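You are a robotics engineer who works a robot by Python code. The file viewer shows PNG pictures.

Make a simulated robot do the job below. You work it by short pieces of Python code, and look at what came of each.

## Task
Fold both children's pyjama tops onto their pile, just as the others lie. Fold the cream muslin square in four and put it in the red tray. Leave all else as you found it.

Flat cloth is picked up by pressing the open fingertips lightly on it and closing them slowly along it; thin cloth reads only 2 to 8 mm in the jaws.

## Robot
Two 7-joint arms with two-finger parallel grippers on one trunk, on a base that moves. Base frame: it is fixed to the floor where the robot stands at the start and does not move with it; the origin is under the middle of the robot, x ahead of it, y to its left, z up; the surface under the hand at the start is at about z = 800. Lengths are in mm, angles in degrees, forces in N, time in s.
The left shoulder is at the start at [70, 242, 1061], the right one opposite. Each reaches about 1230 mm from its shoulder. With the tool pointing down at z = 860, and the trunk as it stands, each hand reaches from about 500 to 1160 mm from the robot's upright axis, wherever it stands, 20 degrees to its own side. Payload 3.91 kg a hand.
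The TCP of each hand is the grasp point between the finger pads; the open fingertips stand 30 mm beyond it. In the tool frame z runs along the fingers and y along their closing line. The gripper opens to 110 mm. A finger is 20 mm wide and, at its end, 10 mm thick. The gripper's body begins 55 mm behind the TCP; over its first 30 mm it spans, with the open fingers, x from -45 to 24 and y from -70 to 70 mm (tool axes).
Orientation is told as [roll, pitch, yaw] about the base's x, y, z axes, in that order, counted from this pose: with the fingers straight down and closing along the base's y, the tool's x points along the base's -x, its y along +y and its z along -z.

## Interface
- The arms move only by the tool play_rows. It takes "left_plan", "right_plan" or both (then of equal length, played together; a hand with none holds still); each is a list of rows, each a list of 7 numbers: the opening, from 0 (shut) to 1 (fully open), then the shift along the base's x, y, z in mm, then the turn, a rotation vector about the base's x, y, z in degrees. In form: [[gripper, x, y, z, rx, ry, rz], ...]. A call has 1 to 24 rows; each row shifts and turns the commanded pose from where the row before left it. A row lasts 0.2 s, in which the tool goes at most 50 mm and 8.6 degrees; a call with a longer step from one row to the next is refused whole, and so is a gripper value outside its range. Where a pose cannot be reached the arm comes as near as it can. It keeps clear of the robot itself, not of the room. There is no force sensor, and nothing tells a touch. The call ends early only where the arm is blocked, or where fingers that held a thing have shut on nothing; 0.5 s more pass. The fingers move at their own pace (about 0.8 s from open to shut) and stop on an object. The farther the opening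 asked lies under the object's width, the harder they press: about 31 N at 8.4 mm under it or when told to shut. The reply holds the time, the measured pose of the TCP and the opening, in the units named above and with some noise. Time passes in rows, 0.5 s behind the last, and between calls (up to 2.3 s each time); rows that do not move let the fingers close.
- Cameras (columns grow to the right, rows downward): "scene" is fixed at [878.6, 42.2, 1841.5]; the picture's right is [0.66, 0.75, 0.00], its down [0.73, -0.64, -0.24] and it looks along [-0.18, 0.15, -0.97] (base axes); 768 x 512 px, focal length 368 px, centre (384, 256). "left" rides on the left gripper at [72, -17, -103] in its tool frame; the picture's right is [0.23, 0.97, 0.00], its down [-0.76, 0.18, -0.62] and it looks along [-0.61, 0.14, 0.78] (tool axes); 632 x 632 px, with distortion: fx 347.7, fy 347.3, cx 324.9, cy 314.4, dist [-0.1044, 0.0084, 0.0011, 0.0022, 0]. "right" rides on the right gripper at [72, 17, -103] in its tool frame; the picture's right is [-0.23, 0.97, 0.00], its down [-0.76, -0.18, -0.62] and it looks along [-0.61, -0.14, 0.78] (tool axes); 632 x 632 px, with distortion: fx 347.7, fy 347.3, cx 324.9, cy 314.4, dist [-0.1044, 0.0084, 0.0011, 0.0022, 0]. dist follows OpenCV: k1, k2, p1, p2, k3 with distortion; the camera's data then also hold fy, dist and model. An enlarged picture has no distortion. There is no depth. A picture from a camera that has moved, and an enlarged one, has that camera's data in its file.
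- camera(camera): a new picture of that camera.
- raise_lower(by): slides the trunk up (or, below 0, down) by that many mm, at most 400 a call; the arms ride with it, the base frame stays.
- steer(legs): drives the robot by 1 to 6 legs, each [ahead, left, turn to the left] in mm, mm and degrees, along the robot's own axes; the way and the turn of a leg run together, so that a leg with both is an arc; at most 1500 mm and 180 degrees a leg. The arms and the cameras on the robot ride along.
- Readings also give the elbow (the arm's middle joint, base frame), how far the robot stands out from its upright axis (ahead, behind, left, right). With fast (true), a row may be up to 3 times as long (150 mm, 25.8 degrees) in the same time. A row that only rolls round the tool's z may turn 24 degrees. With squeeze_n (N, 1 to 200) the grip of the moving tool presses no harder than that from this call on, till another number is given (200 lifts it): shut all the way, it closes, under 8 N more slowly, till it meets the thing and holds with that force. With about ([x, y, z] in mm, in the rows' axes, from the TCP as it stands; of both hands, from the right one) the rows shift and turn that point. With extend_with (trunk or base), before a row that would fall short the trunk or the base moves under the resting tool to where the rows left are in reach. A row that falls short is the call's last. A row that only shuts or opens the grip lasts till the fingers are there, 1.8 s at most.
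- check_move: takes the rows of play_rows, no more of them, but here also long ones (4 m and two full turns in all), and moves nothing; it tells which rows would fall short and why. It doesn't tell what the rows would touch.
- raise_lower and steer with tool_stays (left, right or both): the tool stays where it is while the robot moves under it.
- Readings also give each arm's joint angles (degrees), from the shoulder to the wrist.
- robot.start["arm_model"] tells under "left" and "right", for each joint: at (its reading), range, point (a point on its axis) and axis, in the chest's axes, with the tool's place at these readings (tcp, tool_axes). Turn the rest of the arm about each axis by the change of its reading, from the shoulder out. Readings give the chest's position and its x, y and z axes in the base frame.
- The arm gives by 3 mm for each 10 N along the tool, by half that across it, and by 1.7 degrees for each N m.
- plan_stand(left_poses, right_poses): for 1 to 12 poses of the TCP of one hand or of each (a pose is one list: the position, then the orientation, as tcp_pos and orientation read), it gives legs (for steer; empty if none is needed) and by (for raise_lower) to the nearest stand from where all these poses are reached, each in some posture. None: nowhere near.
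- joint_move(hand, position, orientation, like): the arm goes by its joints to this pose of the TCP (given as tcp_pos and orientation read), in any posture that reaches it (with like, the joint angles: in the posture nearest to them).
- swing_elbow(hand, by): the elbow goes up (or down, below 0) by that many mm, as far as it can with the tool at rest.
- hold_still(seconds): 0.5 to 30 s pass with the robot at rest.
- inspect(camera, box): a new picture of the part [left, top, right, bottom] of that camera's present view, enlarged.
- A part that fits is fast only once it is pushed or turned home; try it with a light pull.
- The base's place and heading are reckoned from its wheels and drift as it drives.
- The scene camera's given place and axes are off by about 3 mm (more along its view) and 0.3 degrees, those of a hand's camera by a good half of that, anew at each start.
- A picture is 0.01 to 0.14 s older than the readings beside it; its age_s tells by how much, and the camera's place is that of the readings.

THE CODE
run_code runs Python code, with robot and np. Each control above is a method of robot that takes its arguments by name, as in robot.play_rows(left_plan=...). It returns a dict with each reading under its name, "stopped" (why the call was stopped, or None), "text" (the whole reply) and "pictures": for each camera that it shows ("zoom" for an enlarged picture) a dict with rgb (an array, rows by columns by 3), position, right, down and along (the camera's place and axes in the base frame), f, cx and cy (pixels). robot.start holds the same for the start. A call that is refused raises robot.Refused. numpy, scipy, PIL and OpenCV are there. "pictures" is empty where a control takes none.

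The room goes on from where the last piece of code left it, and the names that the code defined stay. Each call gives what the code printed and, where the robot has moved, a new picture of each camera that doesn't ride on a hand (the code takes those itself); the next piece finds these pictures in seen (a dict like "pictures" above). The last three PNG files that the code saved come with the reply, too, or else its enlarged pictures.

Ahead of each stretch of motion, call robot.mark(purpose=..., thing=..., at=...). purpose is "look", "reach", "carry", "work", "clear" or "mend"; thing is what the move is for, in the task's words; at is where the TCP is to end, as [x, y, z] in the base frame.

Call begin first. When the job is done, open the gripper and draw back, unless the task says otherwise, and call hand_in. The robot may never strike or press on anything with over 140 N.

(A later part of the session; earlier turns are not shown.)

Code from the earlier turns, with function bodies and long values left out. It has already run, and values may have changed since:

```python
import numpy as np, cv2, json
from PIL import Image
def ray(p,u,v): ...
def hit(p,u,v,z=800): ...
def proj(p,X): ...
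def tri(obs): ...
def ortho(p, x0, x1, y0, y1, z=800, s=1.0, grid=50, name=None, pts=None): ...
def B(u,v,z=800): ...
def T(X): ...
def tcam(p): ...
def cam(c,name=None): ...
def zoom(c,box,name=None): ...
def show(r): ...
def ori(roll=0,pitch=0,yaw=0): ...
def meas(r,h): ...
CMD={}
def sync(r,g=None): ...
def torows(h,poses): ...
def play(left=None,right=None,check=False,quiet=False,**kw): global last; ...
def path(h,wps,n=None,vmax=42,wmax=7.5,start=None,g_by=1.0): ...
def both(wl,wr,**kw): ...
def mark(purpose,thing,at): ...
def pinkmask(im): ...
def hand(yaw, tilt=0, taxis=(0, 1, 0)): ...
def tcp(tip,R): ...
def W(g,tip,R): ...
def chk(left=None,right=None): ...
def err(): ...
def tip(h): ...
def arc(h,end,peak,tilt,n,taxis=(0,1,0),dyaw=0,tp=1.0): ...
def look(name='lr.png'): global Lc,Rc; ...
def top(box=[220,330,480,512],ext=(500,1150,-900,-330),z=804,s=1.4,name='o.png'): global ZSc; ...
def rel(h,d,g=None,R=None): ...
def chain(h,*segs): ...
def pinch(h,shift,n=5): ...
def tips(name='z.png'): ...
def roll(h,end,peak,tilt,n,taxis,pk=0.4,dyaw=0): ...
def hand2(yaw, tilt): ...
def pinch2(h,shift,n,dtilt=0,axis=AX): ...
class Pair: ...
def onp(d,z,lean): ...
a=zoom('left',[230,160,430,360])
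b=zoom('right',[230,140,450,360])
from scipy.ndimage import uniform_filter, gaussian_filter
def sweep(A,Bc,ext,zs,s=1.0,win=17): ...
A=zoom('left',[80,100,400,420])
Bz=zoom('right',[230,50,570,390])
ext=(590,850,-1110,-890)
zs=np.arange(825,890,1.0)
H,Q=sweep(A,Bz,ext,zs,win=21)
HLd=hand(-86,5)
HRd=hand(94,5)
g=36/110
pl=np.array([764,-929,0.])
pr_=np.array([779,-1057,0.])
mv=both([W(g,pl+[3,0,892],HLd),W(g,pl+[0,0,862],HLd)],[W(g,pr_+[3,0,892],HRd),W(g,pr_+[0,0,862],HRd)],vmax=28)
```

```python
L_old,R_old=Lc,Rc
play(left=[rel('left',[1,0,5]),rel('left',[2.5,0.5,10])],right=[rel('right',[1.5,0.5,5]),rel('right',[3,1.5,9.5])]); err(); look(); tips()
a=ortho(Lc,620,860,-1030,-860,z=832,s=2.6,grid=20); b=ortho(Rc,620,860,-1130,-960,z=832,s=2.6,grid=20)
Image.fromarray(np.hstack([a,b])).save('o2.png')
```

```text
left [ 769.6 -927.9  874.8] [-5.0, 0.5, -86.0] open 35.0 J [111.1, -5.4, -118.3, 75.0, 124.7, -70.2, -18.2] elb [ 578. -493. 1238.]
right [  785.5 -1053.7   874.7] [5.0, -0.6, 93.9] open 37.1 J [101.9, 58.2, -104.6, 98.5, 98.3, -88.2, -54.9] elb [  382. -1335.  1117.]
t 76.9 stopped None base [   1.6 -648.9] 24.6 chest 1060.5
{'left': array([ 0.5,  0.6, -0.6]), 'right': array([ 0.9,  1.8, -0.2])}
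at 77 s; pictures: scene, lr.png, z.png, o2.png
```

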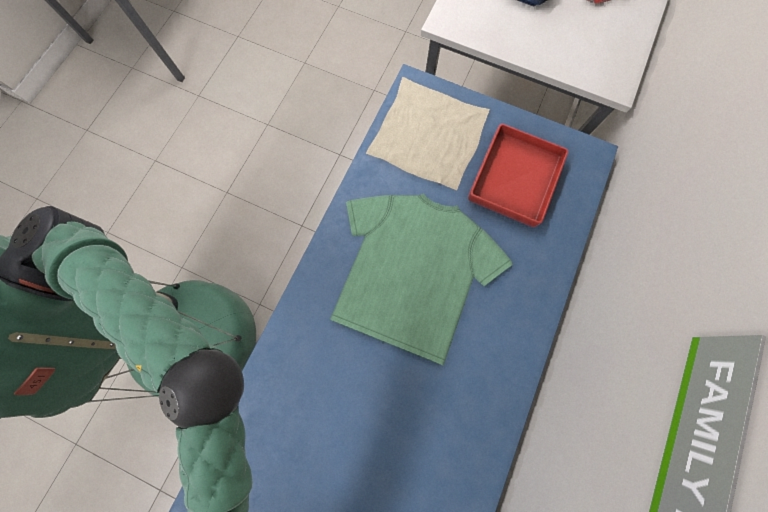

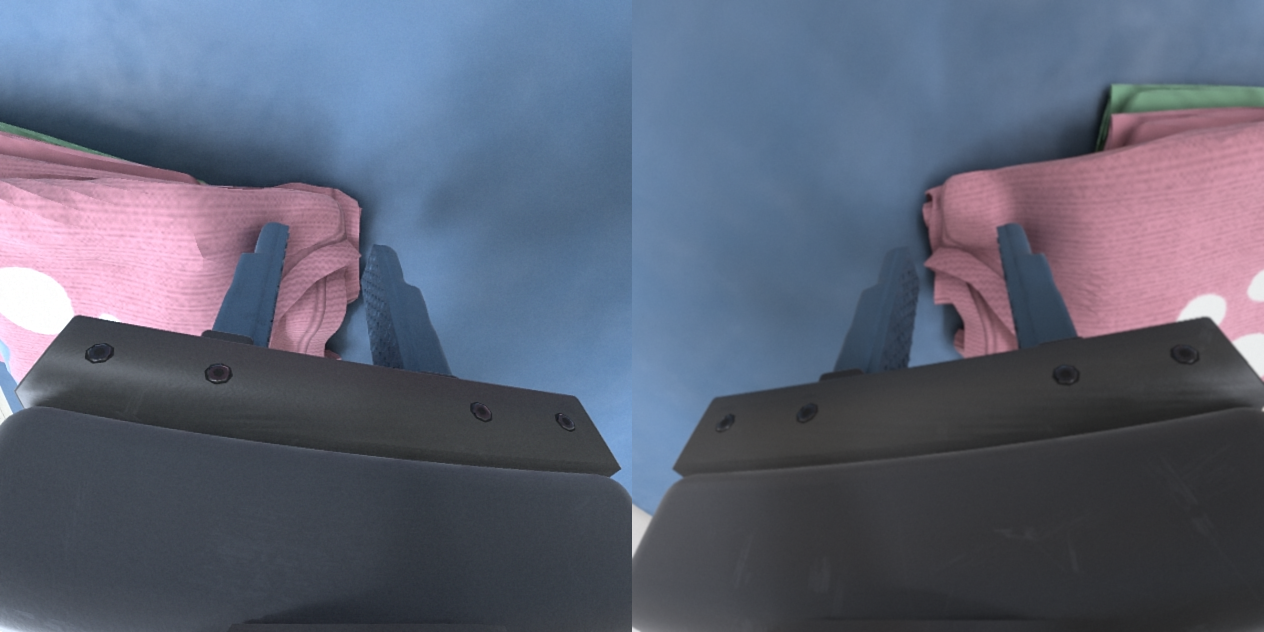

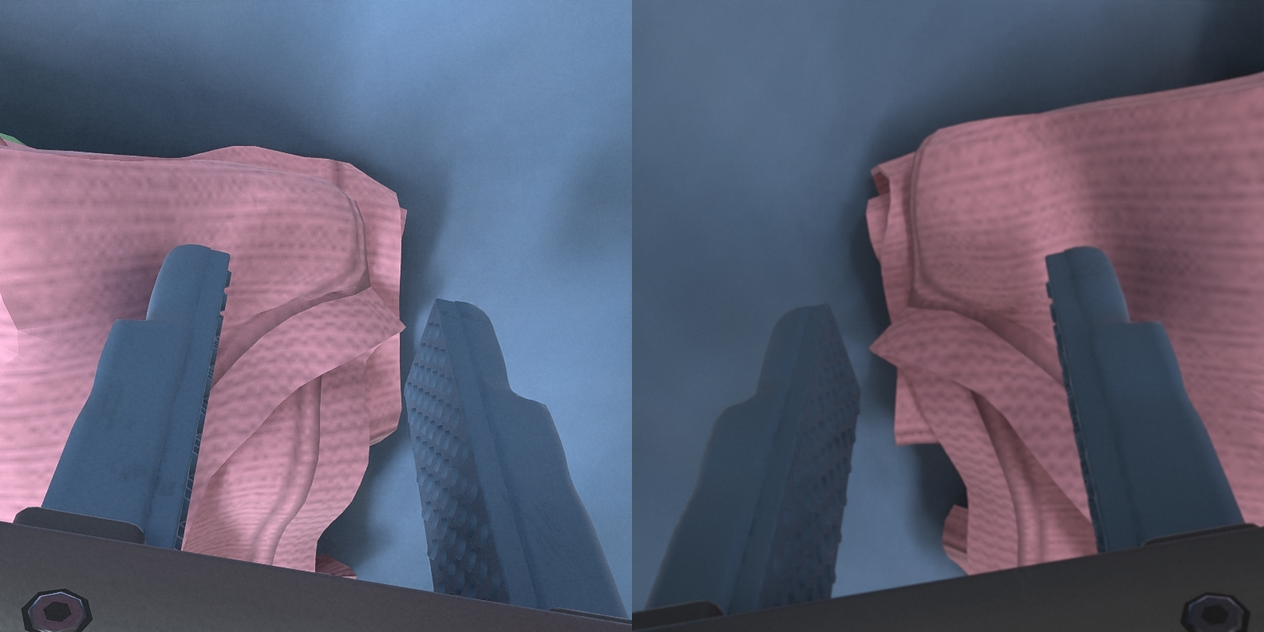

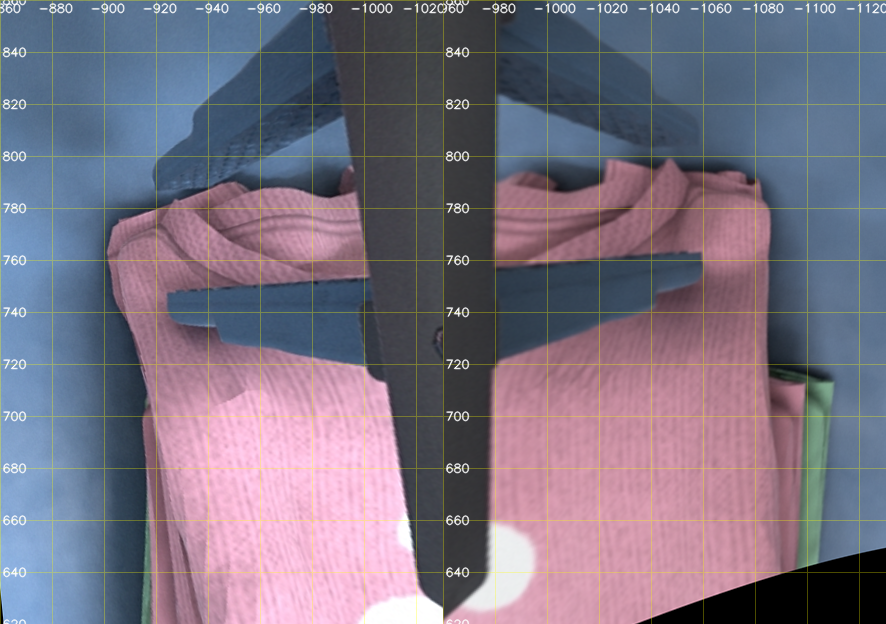

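```python
L_low,R_low=Lc,Rc
ZLl=zoom('left',[0,90,380,470]); ZRl=zoom('right',[260,40,632,412]); Image.fromarray(np.hstack([ZLl['rgb'],ZRl['rgb']])).save('z.png')
mv=both([W(.4,[765,-925,900],hand(-86,3)),W(.4,[660,-925,955],hand(-86,0))],[W(.4,[780,-1060,900],hand(94,3)),W(.4,[672,-1080,955],hand(94,0))],vmax=32)
r=play(**mv,check=True)
if 'every row' in r['text']:
    mark('mend','pile of pyjama tops',[660,-925,985])
    play(**mv); look()
    a=ortho(Lc,470,830,-1140,-870,z=835,s=2.2,grid=20); b=ortho(Rc,470,830,-1140,-870,z=835,s=2.2,grid=20)
    Image.fromarray(np.hstack([a,b])).save('o2.png')
```

```text
left 8 max step 28.8 1.2
right 8 max step 29.5 1.2
every row is in reach
left [ 660.3 -924.4  984. ] [0.1, 0.1, -85.8] open 43.9 J [124.0, -2.1, -114.5, 91.5, 125.7, -67.6, -6.8] elb [ 528. -463. 1349.]
right [  672.9 -1078.4   984.3] [0.0, 0.0, 93.9] open 44.2 J [110.8, 70.0, -100.8, 114.1, 99.4, -94.9, -50.1] elb [  279. -1390.  1132.]
t 79.0 stopped None base [   1.7 -648.8] 24.6 chest 1060.1
at 79 s; pictures: scene, z.png, lr.png, o2.png
```

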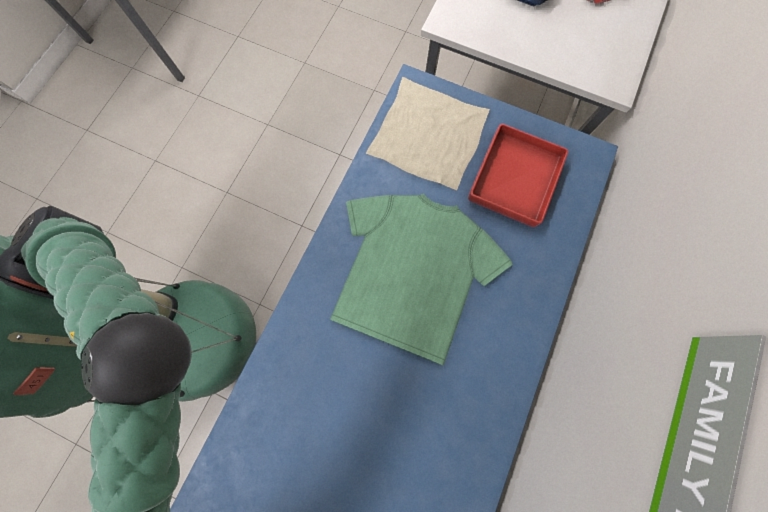

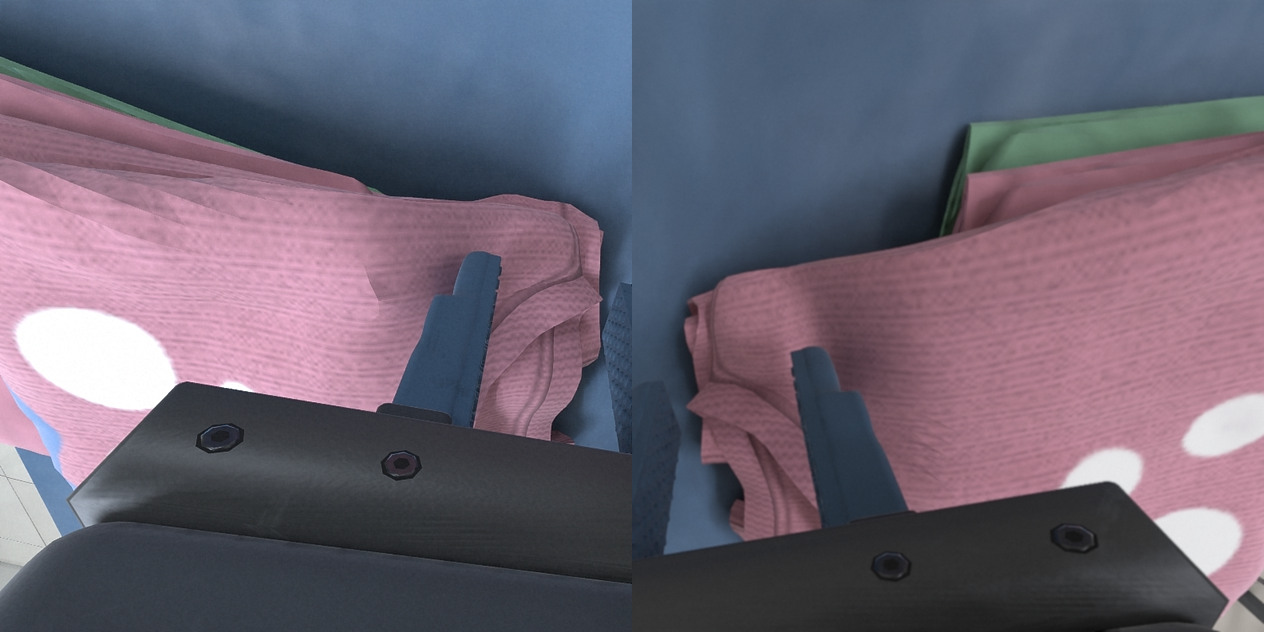

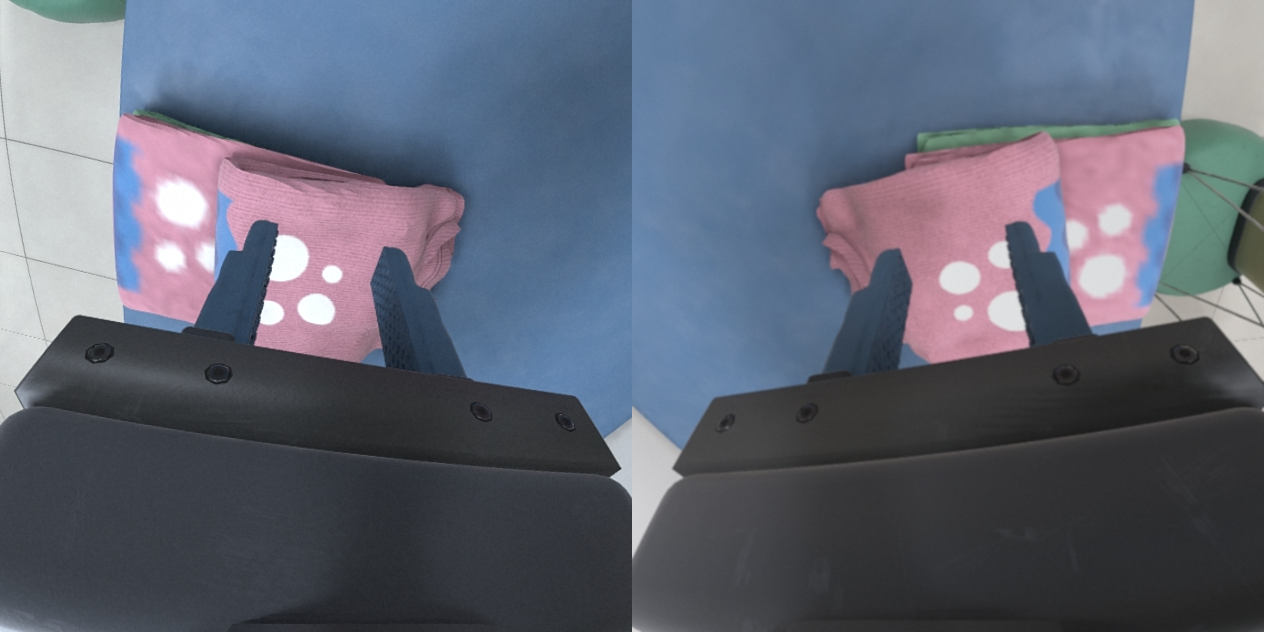

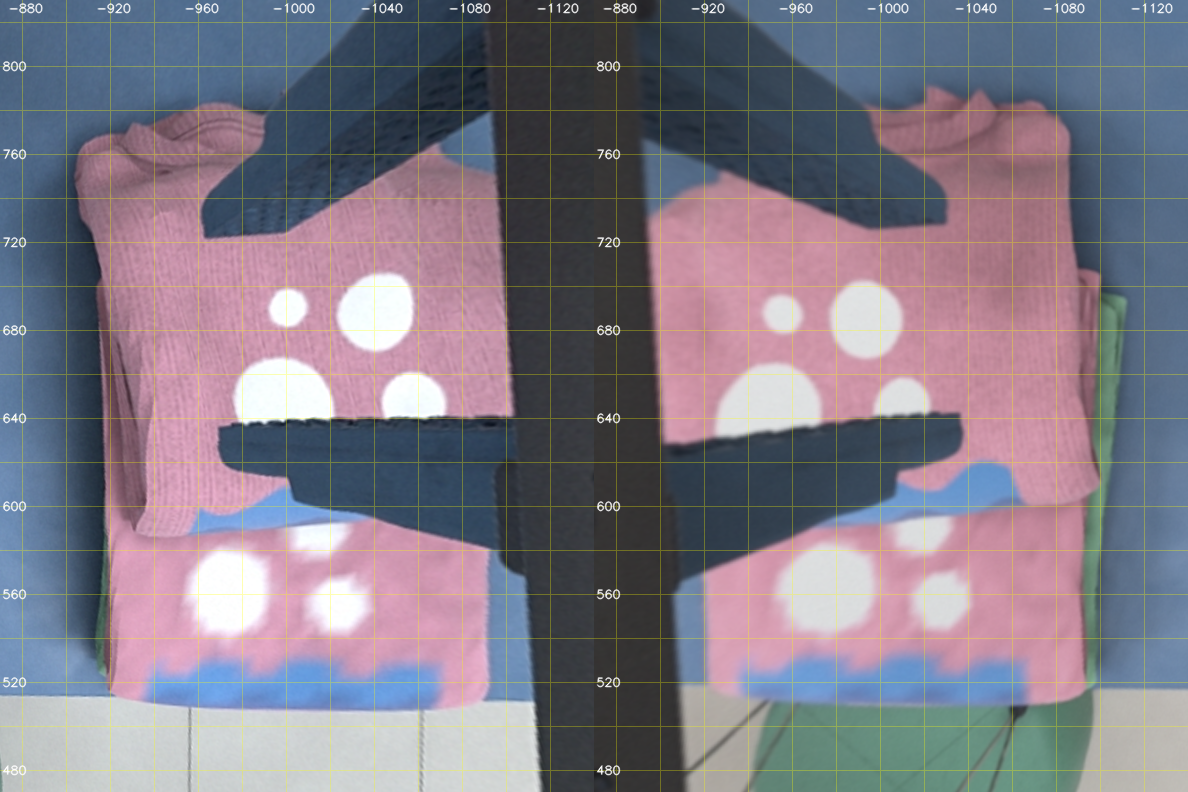

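```python
print('small dot',tri([(Lc,332,274),(Rc,331,313)]),'pile big',tri([(Lc,182,203),(Rc,471,274)]),'pile mid',tri([(Lc,170,257),(Rc,482,220)]))
H,Q=sweep(zoom('left',[100,100,480,480]),zoom('right',[170,90,560,480]),(500,800,-1110,-890),np.arange(800,890,1.0),win=19)
print('v   ',[-890-j for j in range(30,200,20)])
for i in range(10,300,12): print(800-i,[int(H[i,j]) if Q[i,j]>0.5 else 0 for j in range(30,200,20)])
for dz in (0,150,250):
  for al in (45,55):
    o=np.array([0,0,-dz]); print('trunk +',dz,'lean',al)
    chk(left=[W(.4,np.array([650,-940,950])+o,hand(-86)),W(.4,np.array([610,-1003,900])+o,hand(-86)),W(.4,np.array([607,-1003,850])+o,hand(-86)),W(0,np.array([607,-1003,865])+o,hand(-86,12)),W(0,np.array([607,-1003,865])+o,hand(-86,12))],
        right=[W(1,np.array([540,-1070,920])+o,hand(45,-25)),W(1,np.array([485,-1006,850])+o,hand(0,-al)),W(1,np.array([497,-1006,818])+o,hand(0,-al)),W(1,np.array([540,-1006,818])+o,hand(0,-al)),W(1,np.array([592,-1008,818])+o,ori(0,0,4)*hand(0,-al))])
```

```text
small dot (array([ 683.81215635, -981.21707529,  868.25105695]), [0.2, 0.2]) pile big (array([ 560.616018  , -975.21168316,  830.95253637]), [0.2, 0.2]) pile mid (array([  555.12184524, -1025.8151457 ,   831.85195511]), [1.0, 1.0])
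v    [-920, -940, -960, -980, -1000, -1020, -1040, -1060, -1080]
790 [876, 887, 0, 0, 821, 0, 0, 0, 0]
778 [0, 0, 0, 0, 0, 0, 816, 0, 0]
766 [0, 0, 0, 0, 0, 0, 0, 0, 843]
754 [0, 0, 0, 0, 802, 0, 0, 852, 843]
742 [848, 0, 0, 815, 818, 0, 0, 0, 844]
730 [848, 856, 819, 808, 825, 810, 834, 0, 844]
718 [850, 0, 0, 819, 824, 831, 801, 0, 844]
706 [851, 0, 0, 0, 869, 872, 0, 0, 843]
694 [851, 0, 868, 869, 870, 872, 870, 0, 844]
682 [828, 0, 866, 868, 869, 871, 870, 870, 845]
670 [0, 867, 868, 868, 869, 870, 870, 0, 846]
658 [0, 889, 869, 869, 870, 869, 870, 0, 844]
646 [848, 864, 831, 857, 870, 816, 0, 0, 0]
634 [0, 0, 873, 851, 871, 817, 0, 889, 0]
622 [0, 0, 876, 835, 871, 0, 0, 0, 0]
610 [861, 860, 0, 0, 808, 0, 855, 0, 0]
598 [844, 860, 853, 0, 800, 844, 842, 881, 0]
586 [873, 864, 857, 0, 831, 834, 0, 883, 0]
574 [0, 870, 863, 832, 831, 833, 833, 884, 838]
562 [846, 871, 836, 833, 832, 831, 833, 836, 837]
550 [847, 838, 835, 835, 832, 830, 834, 837, 837]
538 [802, 838, 835, 834, 832, 831, 835, 838, 837]
526 [835, 835, 836, 833, 832, 835, 836, 0, 837]
514 [836, 0, 0, 0, 0, 869, 0, 801, 880]
502 [838, 875, 800, 800, 807, 887, 889, 0, 0]
trunk + 0 lean 45
right hand would fall short: row 2, 3, 4, 5 (row 2: joint 4 at its end (1 is at the shoulder); short by 99.0 mm and 41.0 degrees; another posture of the arm reaches the last pose; with extend_with the robot looks for a place from which the rows are in reach)
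trunk + 0 lean 55
right hand would fall short: row 2, 3, 4, 5 (row 2: joint 4 at its end (1 is at the shoulder); short by 106.0 mm and 46.0 degrees; the last pose is in reach with the trunk moved by 50.0 mm; with extend_with the robot looks for a place from which the rows are in reach)
trunk + 150 lean 45
right hand would fall short: row 2, 3, 4 (row 2: joint 4 at its end (1 is at the shoulder); short by 83.0 mm and 34.0 degrees; another posture of the arm reaches the last pose; with extend_with the robot looks for a place from which the rows are in reach)
trunk + 150 lean 55
right hand would fall short: row 2, 3, 4 (row 2: joint 4 at its end (1 is at the shoulder); short by 91.0 mm and 39.0 degrees; another posture of the arm reaches the last pose; with extend_with the robot looks for a place from which the rows are in reach)
trunk + 250 lean 45
every row is in reach
trunk + 250 lean 55
every row is in reach
at 79 s; pictures: scene, 165_zoom.png, 166_zoom.png
```

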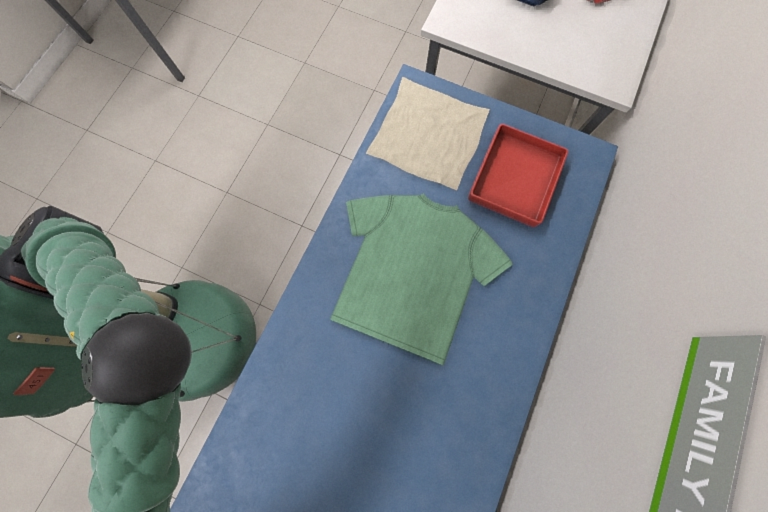

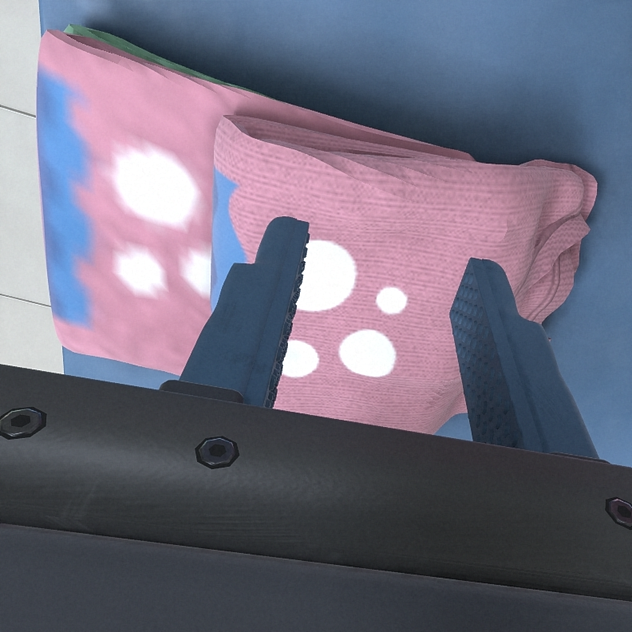

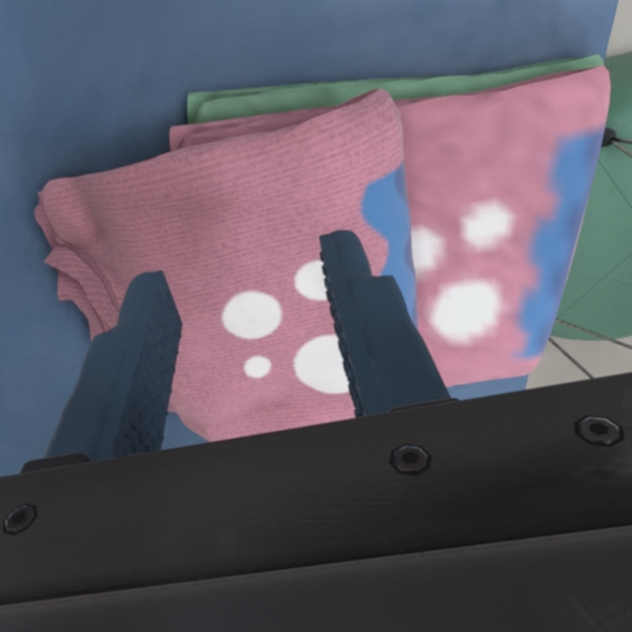

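```python
HP=hand(0,-45)
o=np.array([170,0,0])
r=chk(left=[W(.4,np.array([560,-960,940])+o,hand(-86)),W(.4,np.array([610,-1003,900])+o,hand(-86)),W(.4,np.array([607,-1003,850])+o,hand(-86)),W(0,np.array([607,-1003,865])+o,hand(-86,12)),W(0,np.array([607,-1003,865])+o,hand(-86,12))],
        right=[W(1,np.array([480,-1050,920])+o,hand(45,-25)),W(1,np.array([480,-1006,850])+o,HP),W(1,np.array([497,-1006,818])+o,HP),W(1,np.array([540,-1006,818])+o,HP),W(1,np.array([592,-1008,818])+o,ori(0,0,4)*HP)])
if 'every row' in r['text']:
    mark('mend','pile of pyjama tops',[475,-1006,840])
    last=robot.steer(legs=[[-170,0,0]]); show(last); sync(last); look()
    a=ortho(Lc,470,830,-1140,-870,z=833,s=2.2,grid=20); b=ortho(Rc,470,830,-1140,-870,z=833,s=2.2,grid=20)
    Image.fromarray(np.hstack([a,b])).save('o2.png')
```

```text
every row is in reach
left [ 492.2 -926.3  983.9] [0.1, 0.1, -86.1] open 43.9 J [123.9, -2.1, -114.5, 91.4, 125.7, -67.7, -6.9] elb [ 362. -464. 1349.]
right [  504.4 -1080.4   984.2] [0.1, 0.0, 93.6] open 44.2 J [110.7, 69.9, -100.8, 113.9, 99.5, -95.0, -50.2] elb [  109. -1389.  1132.]
t 81.1 stopped None base [-168.6 -650.3] 24.2 chest 1060.1
at 81 s; pictures: scene, lr.png, o2.png
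```

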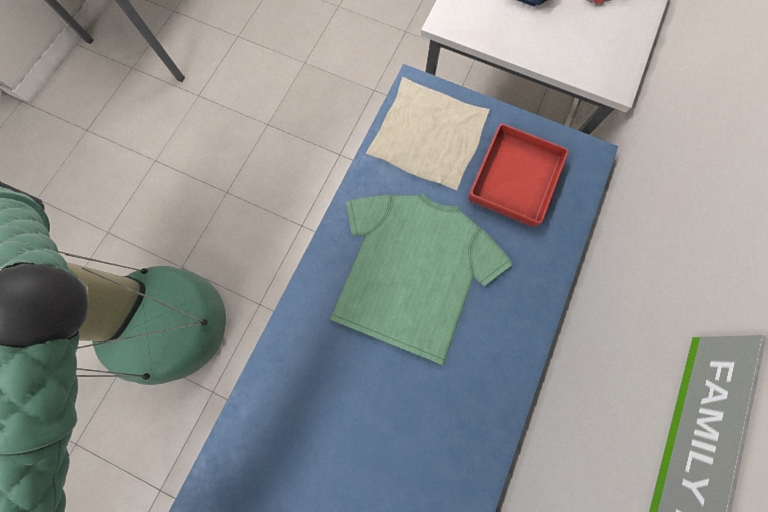

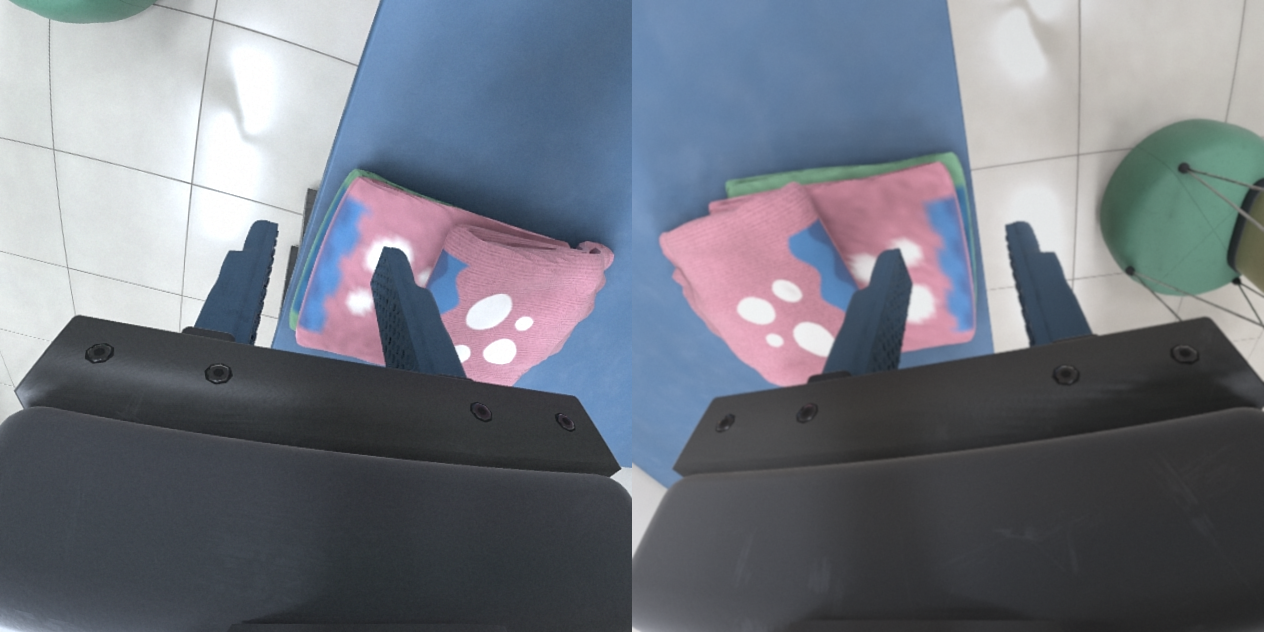

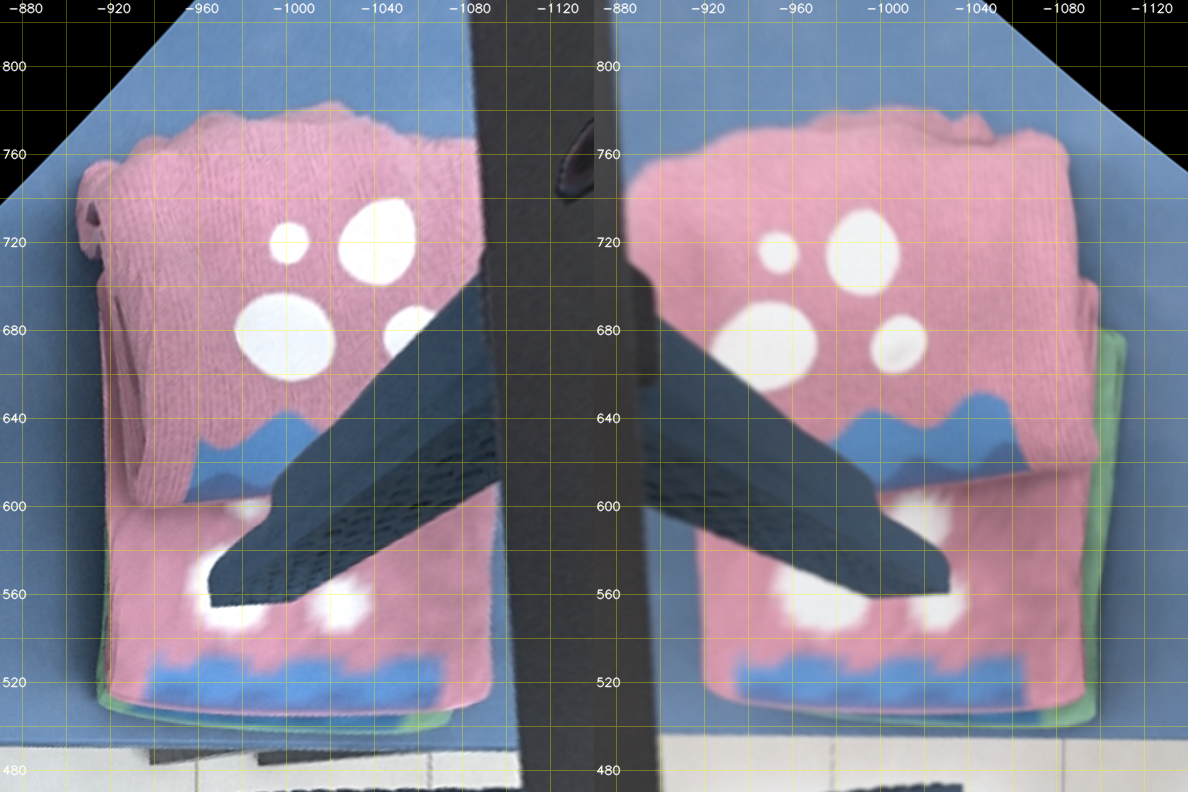

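```python
G4=46/110; HLe=hand(-85,0)
mv=both([W(G4,[570,-940,945],HLe),W(G4,[607,-998,915],HLe),W(G4,[609,-1005,880],HLe)],
        [W(.7,[478,-1068,925],hand(55,-18)),W(1,[470,-1020,865],hand(12,-40)),W(1,[484,-1006,821],HP)])
for z in (868,859): mv['left'].append(W(G4,[609,-1005,z],HLe)); mv['right'].append(W(1,[488,-1006,819],HP))
r=play(**mv,check=True)
if 'every row' in r['text']:
    play(**mv); err(); look(); tips()
```

```text
left 18 max step 13.5 0.2
right 18 max step 22.7 7.3
every row is in reach
left [  608.3 -1004.7   889.2] [-0.1, -0.2, -85.2] open 46.9 J [111.3, -12.9, -118.3, 66.7, 123.9, -70.0, -16.5] elb [ 396. -564. 1234.]
right [  466.3 -1005.8   840.5] [-0.1, -44.8, 0.0] open 109.1 J [94.0, 77.3, -105.9, 138.3, 37.4, -64.0, 75.0] elb [   54. -1414.  1062.]
t 85.1 stopped None base [-168.5 -650.4] 24.3 chest 1060.9
{'left': array([-0.7,  0.3,  0.2]), 'right': array([-0.5,  0.2,  0.3])}
at 85 s; pictures: scene, lr.png, z.png
```

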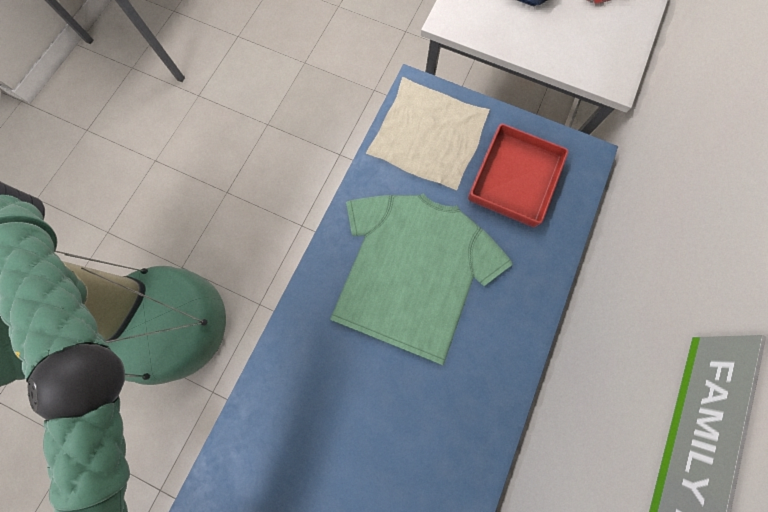

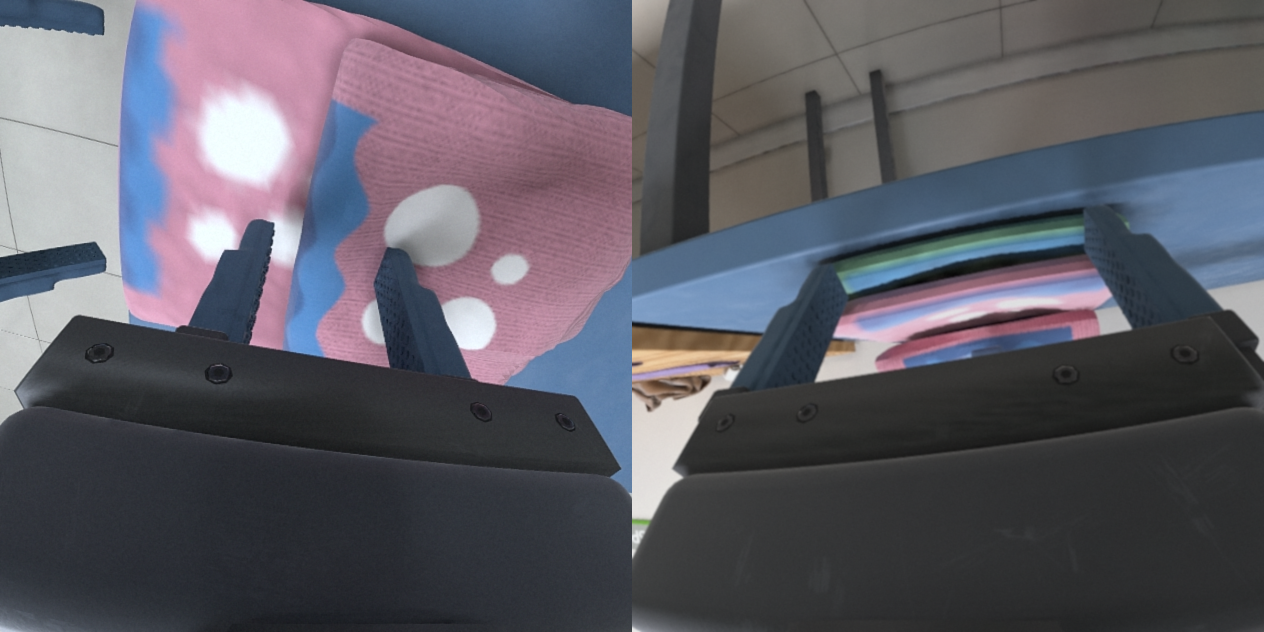

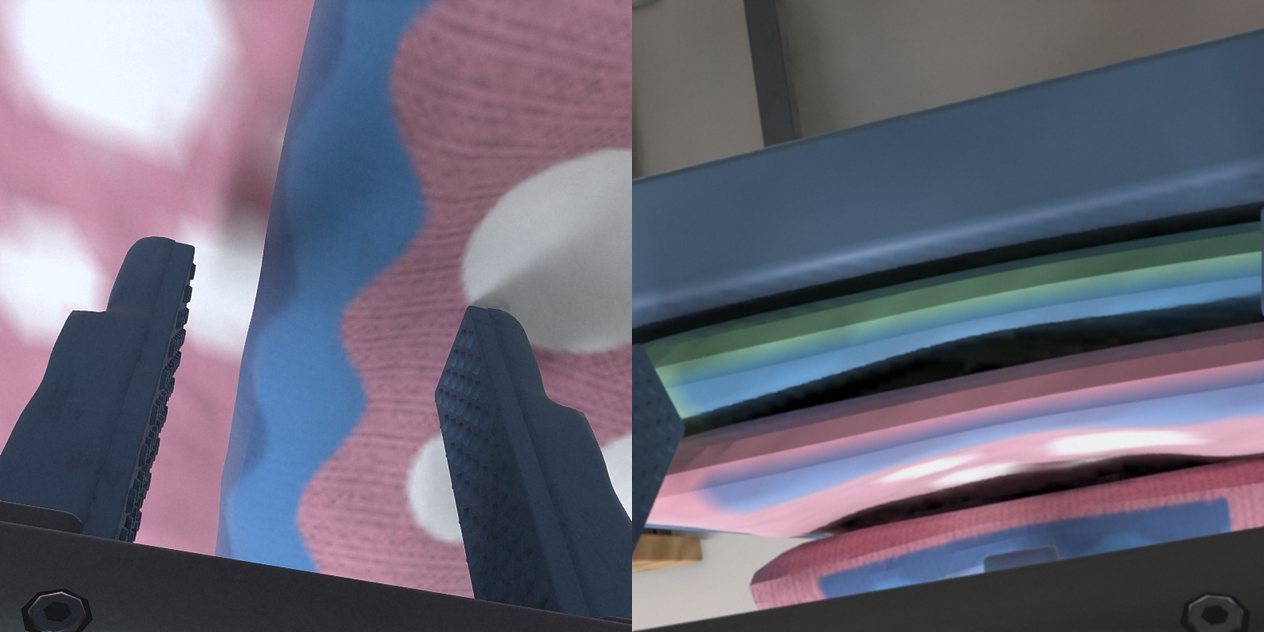

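```python
HLf=hand(-85,-5,(np.sin(np.radians(-5)),np.cos(np.radians(5)),0))
l=[W(G4,[610,-1005,854],hand(-85,-2.5)),W(G4,[611,-1005,850],HLf)]
l+=[W(G4*(1-k/7),[611,-1005,850+0.45*k],HLf) for k in range(1,8)]; l+=[l[-1]]
play(left=l); err(); look(); tips()
```

```text
left [  608.  -1005.6   883.3] [5.0, -0.2, -85.0] open 8.5 J [111.0, -12.5, -117.3, 69.1, 116.8, -68.4, -12.0] elb [ 398. -560. 1233.]
right [  466.2 -1005.8   840.6] [-0.1, -44.8, 0.0] open 109.1 J [94.0, 77.3, -105.9, 138.3, 37.5, -64.0, 75.0] elb [   54. -1414.  1062.]
t 93.2 stopped None base [-168.5 -650.4] 24.3 chest 1060.9
{'left': array([-0.4, -0.3,  0.3]), 'right': array([-0.6,  0.2,  0.4])}
at 93 s; pictures: scene, lr.png, z.png
```

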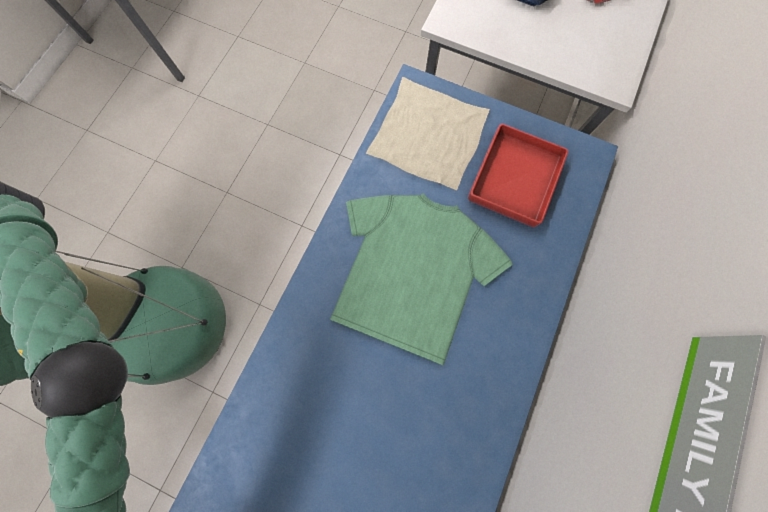

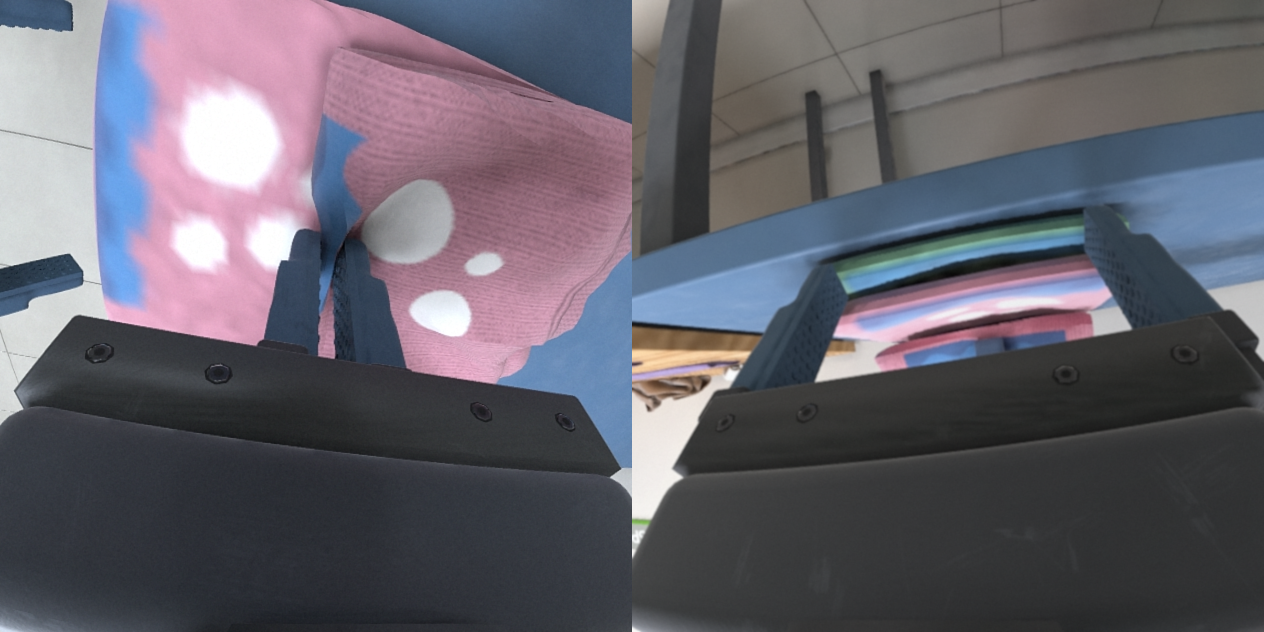

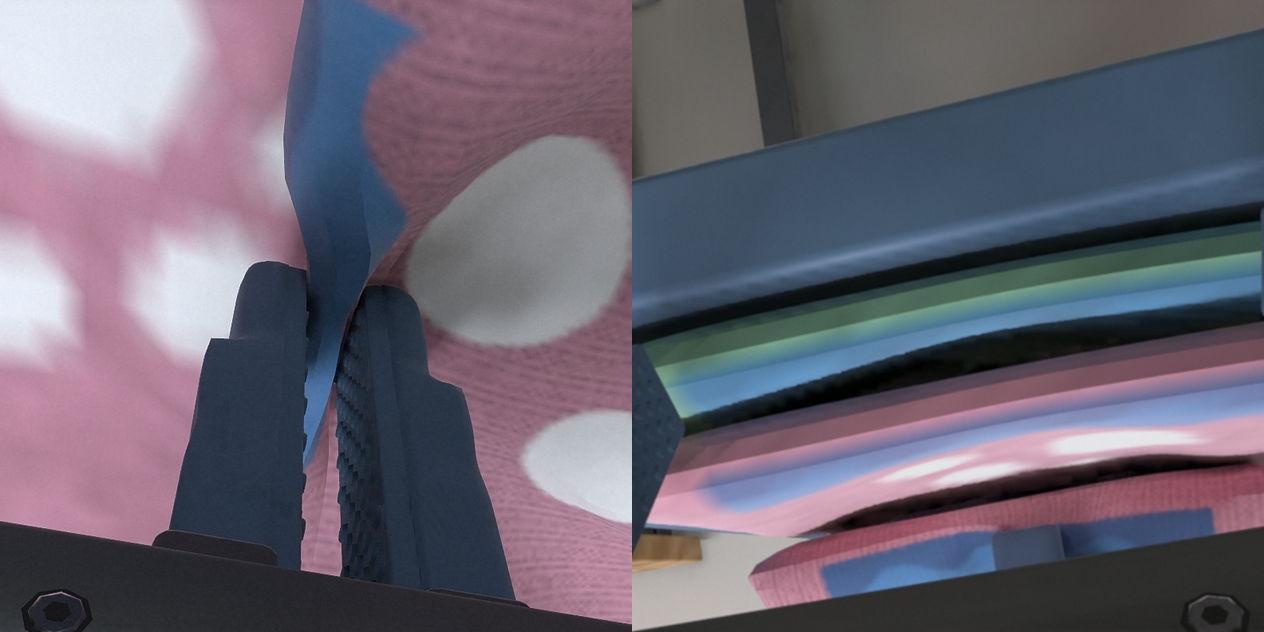

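```python
HLg=hand(-85,8,(np.sin(np.radians(-5)),np.cos(np.radians(5)),0))
l=path('left',[W(0,[608,-1005,864],HLg)],n=4)
rr=path('right',[W(1,[496,-1006,819],HP),W(1,[565,-1007,819],ori(0,0,3.5)*HP)],n=11)
r=play(left=l,right=rr,check=True)
if 'every row' in r['text']:
    mark('mend','pile of pyjama tops: push it back',[566,-1008,840])
    play(left=l,right=rr); err(); look()
    ortho(Lc,520,860,-1140,-870,z=835,s=2.2,grid=20,name='o2.png')
```

```text
left 11 max step 4.9 5.6
right 11 max step 8.3 0.7
every row is in reach
left [  611.6 -1004.9   893.8] [-8.0, 0.1, -85.1] open 7.8 J [106.6, -12.2, -112.8, 61.5, 125.0, -78.2, -19.5] elb [ 409. -559. 1196.]
right [  542.5 -1008.    841.6] [-0.2, -44.8, 3.4] open 109.1 J [95.4, 72.5, -106.0, 129.0, 41.9, -58.0, 69.0] elb [   97. -1400.  1069.]
t 95.8 stopped None base [-168.5 -650.4] 24.2 chest 1060.1
{'left': array([-0.6, -0.3,  0.1]), 'right': array([-1.3,  0.3,  1.4])}
at 96 s; pictures: scene, lr.png, o2.png
```

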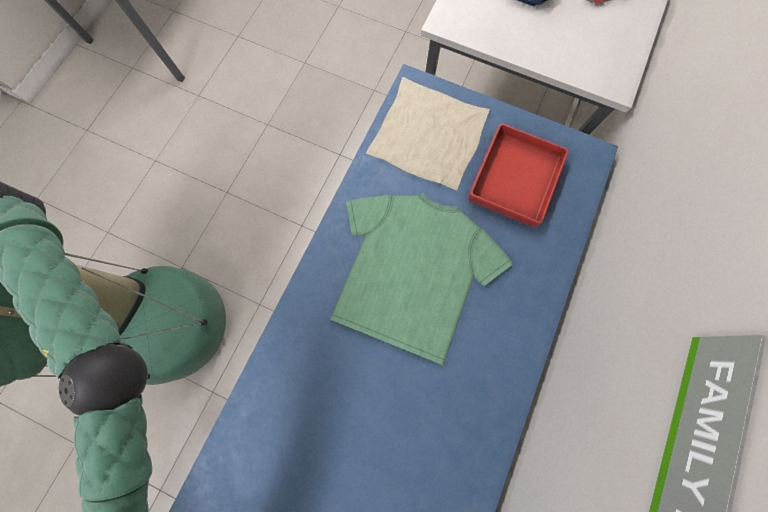

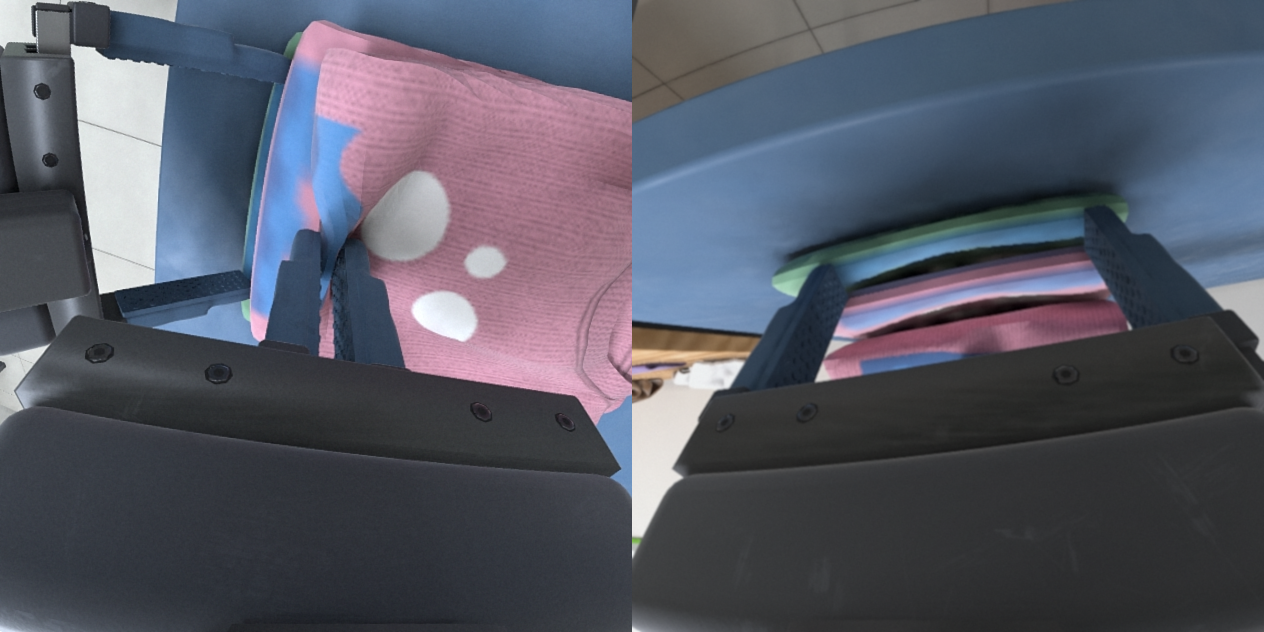

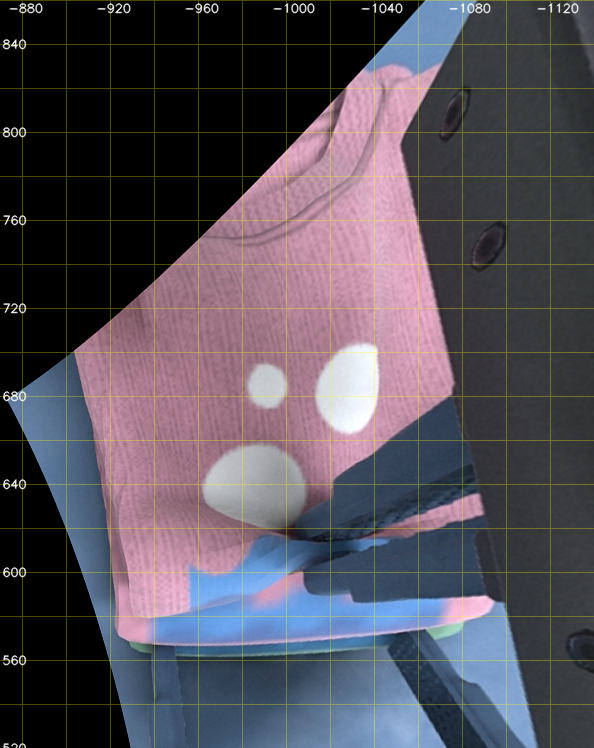

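```python
play(right=path('right',[W(1,[593,-1008,819],ori(0,0,4.2)*HP)],n=5),left=[CMD['left']['g'] and None or rel('left',[0,0,0])]*2+path('left',[W(0,[606,-1005,862],HLg)],n=3)); err()
ortho(cam('left'),520,860,-1140,-870,z=835,s=2.2,grid=20,name='o1.png')
mark('clear','pile of pyjama tops',[690,-960,1000])
l=[rel('left',[0,0,0],g=0.15),rel('left',[0,0,2],g=0.25),rel('left',[0,0,10],g=0.3)]
l+=path('left',[W(.3,[615,-1000,915],hand(-86,5)),W(.3,[700,-940,975],hand(-88,0))],start=l[-1])
rr=path('right',[W(1,[570,-1010,825],ori(0,0,4.2)*HP),W(.8,[560,-1040,880],hand(15,-35)),W(.5,[610,-1100,960],hand(55,-10))],n=len(l))
r=play(left=l,right=rr,check=True)
if 'every row' in r['text']:
    play(left=l,right=rr); look()
    a=ortho(Lc,560,860,-1140,-870,z=850,s=2.2,grid=20); b=ortho(Rc,560,860,-1140,-870,z=850,s=2.2,grid=20)
    Image.fromarray(np.hstack([a,b])).save('o2.png')
```

```text
left [  609.7 -1004.9   891.9] [-8.0, 0.1, -85.1] open 7.8 J [106.6, -12.1, -112.8, 61.9, 124.8, -77.9, -19.3] elb [ 410. -558. 1196.]
right [  570.7 -1009.5   841.1] [-0.1, -44.7, 4.4] open 109.1 J [95.0, 70.7, -105.2, 125.4, 43.8, -55.9, 66.4] elb [  114. -1393.  1070.]
t 97.2 stopped None base [-168.5 -650.4] 24.3 chest 1060.1
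{'left': array([-0.4, -0.3,  0.2]), 'right': array([-1.2,  0.1,  0.9])}
left 9 max step 38.6 2.8
right 9 max step 40.7 9.3
every row is in reach
Traceback (most recent call last):
  File "code44", line 10, in <module>
    play(left=l,right=rr); look()
    ~~~~^^^^^^^^^^^^^^^^^
  File "code6", line 31, in play
    last=robot.play_rows(**{h+'_plan':torows(h,pl[h][i:i+sz]) for h in pl},**kw)
Refused: row 3 steps farther than a row can; nothing moved
at 97 s; pictures: scene, o1.png
```

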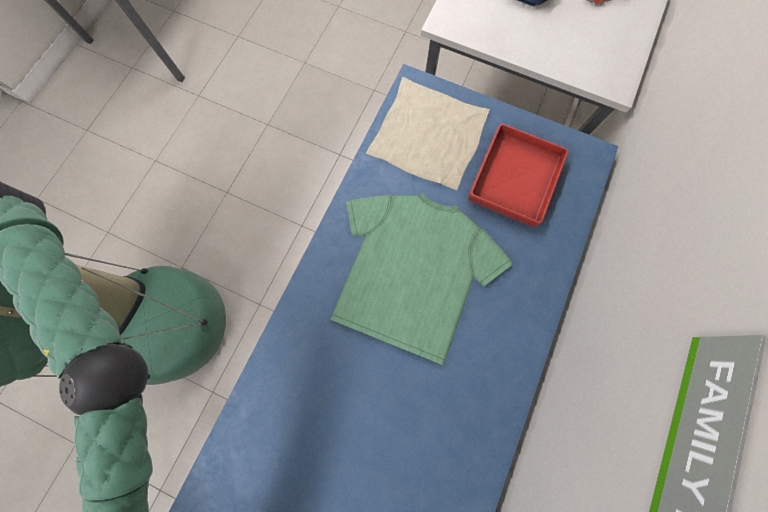

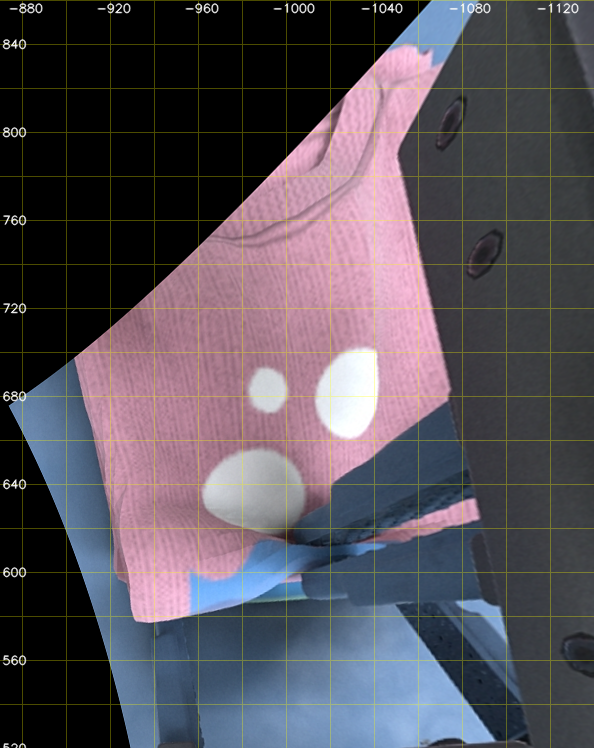

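```python
l=[rel('left',[3,0,0]),rel('left',[5,0,0],g=0.15),rel('left',[5,0,2],g=0.25),rel('left',[5,0,10],g=0.3)]
l+=path('left',[W(.3,[618,-1000,915],hand(-86,5)),W(.3,[700,-935,975],hand(-88,0))],start=l[-1],n=9)
rr=path('right',[W(1,[570,-1010,825],ori(0,0,4.2)*HP),W(.8,[560,-1040,880],hand(15,-35)),W(.5,[620,-1100,960],hand(55,-10))],n=len(l))
r=play(left=l,right=rr,check=True)
if 'every row' in r['text']:
    play(left=l,right=rr); look()
    a=ortho(Lc,560,860,-1140,-870,z=850,s=2.2,grid=20); b=ortho(Rc,560,860,-1140,-870,z=850,s=2.2,grid=20)
    Image.fromarray(np.hstack([a,b])).save('o2.png')
    zoom('left',[170,110,530,470],'z.png')
```

```text
left 13 max step 23.0 1.7
right 13 max step 27.8 6.0
every row is in reach
left [ 700.  -935.4 1004.6] [-0.1, 0.0, -88.0] open 32.6 J [112.4, -8.0, -112.4, 56.8, 122.4, -82.1, -29.4] elb [ 402. -521. 1250.]
right [  613.7 -1100.4   989.6] [-8.2, -5.5, 55.2] open 56.1 J [111.6, 64.4, -103.9, 102.9, 93.5, -85.5, -17.4] elb [  152. -1367.  1150.]
t 102.6 stopped None base [-168.5 -650.4] 24.3 chest 1059.8
at 103 s; pictures: scene, lr.png, o2.png, z.png
```

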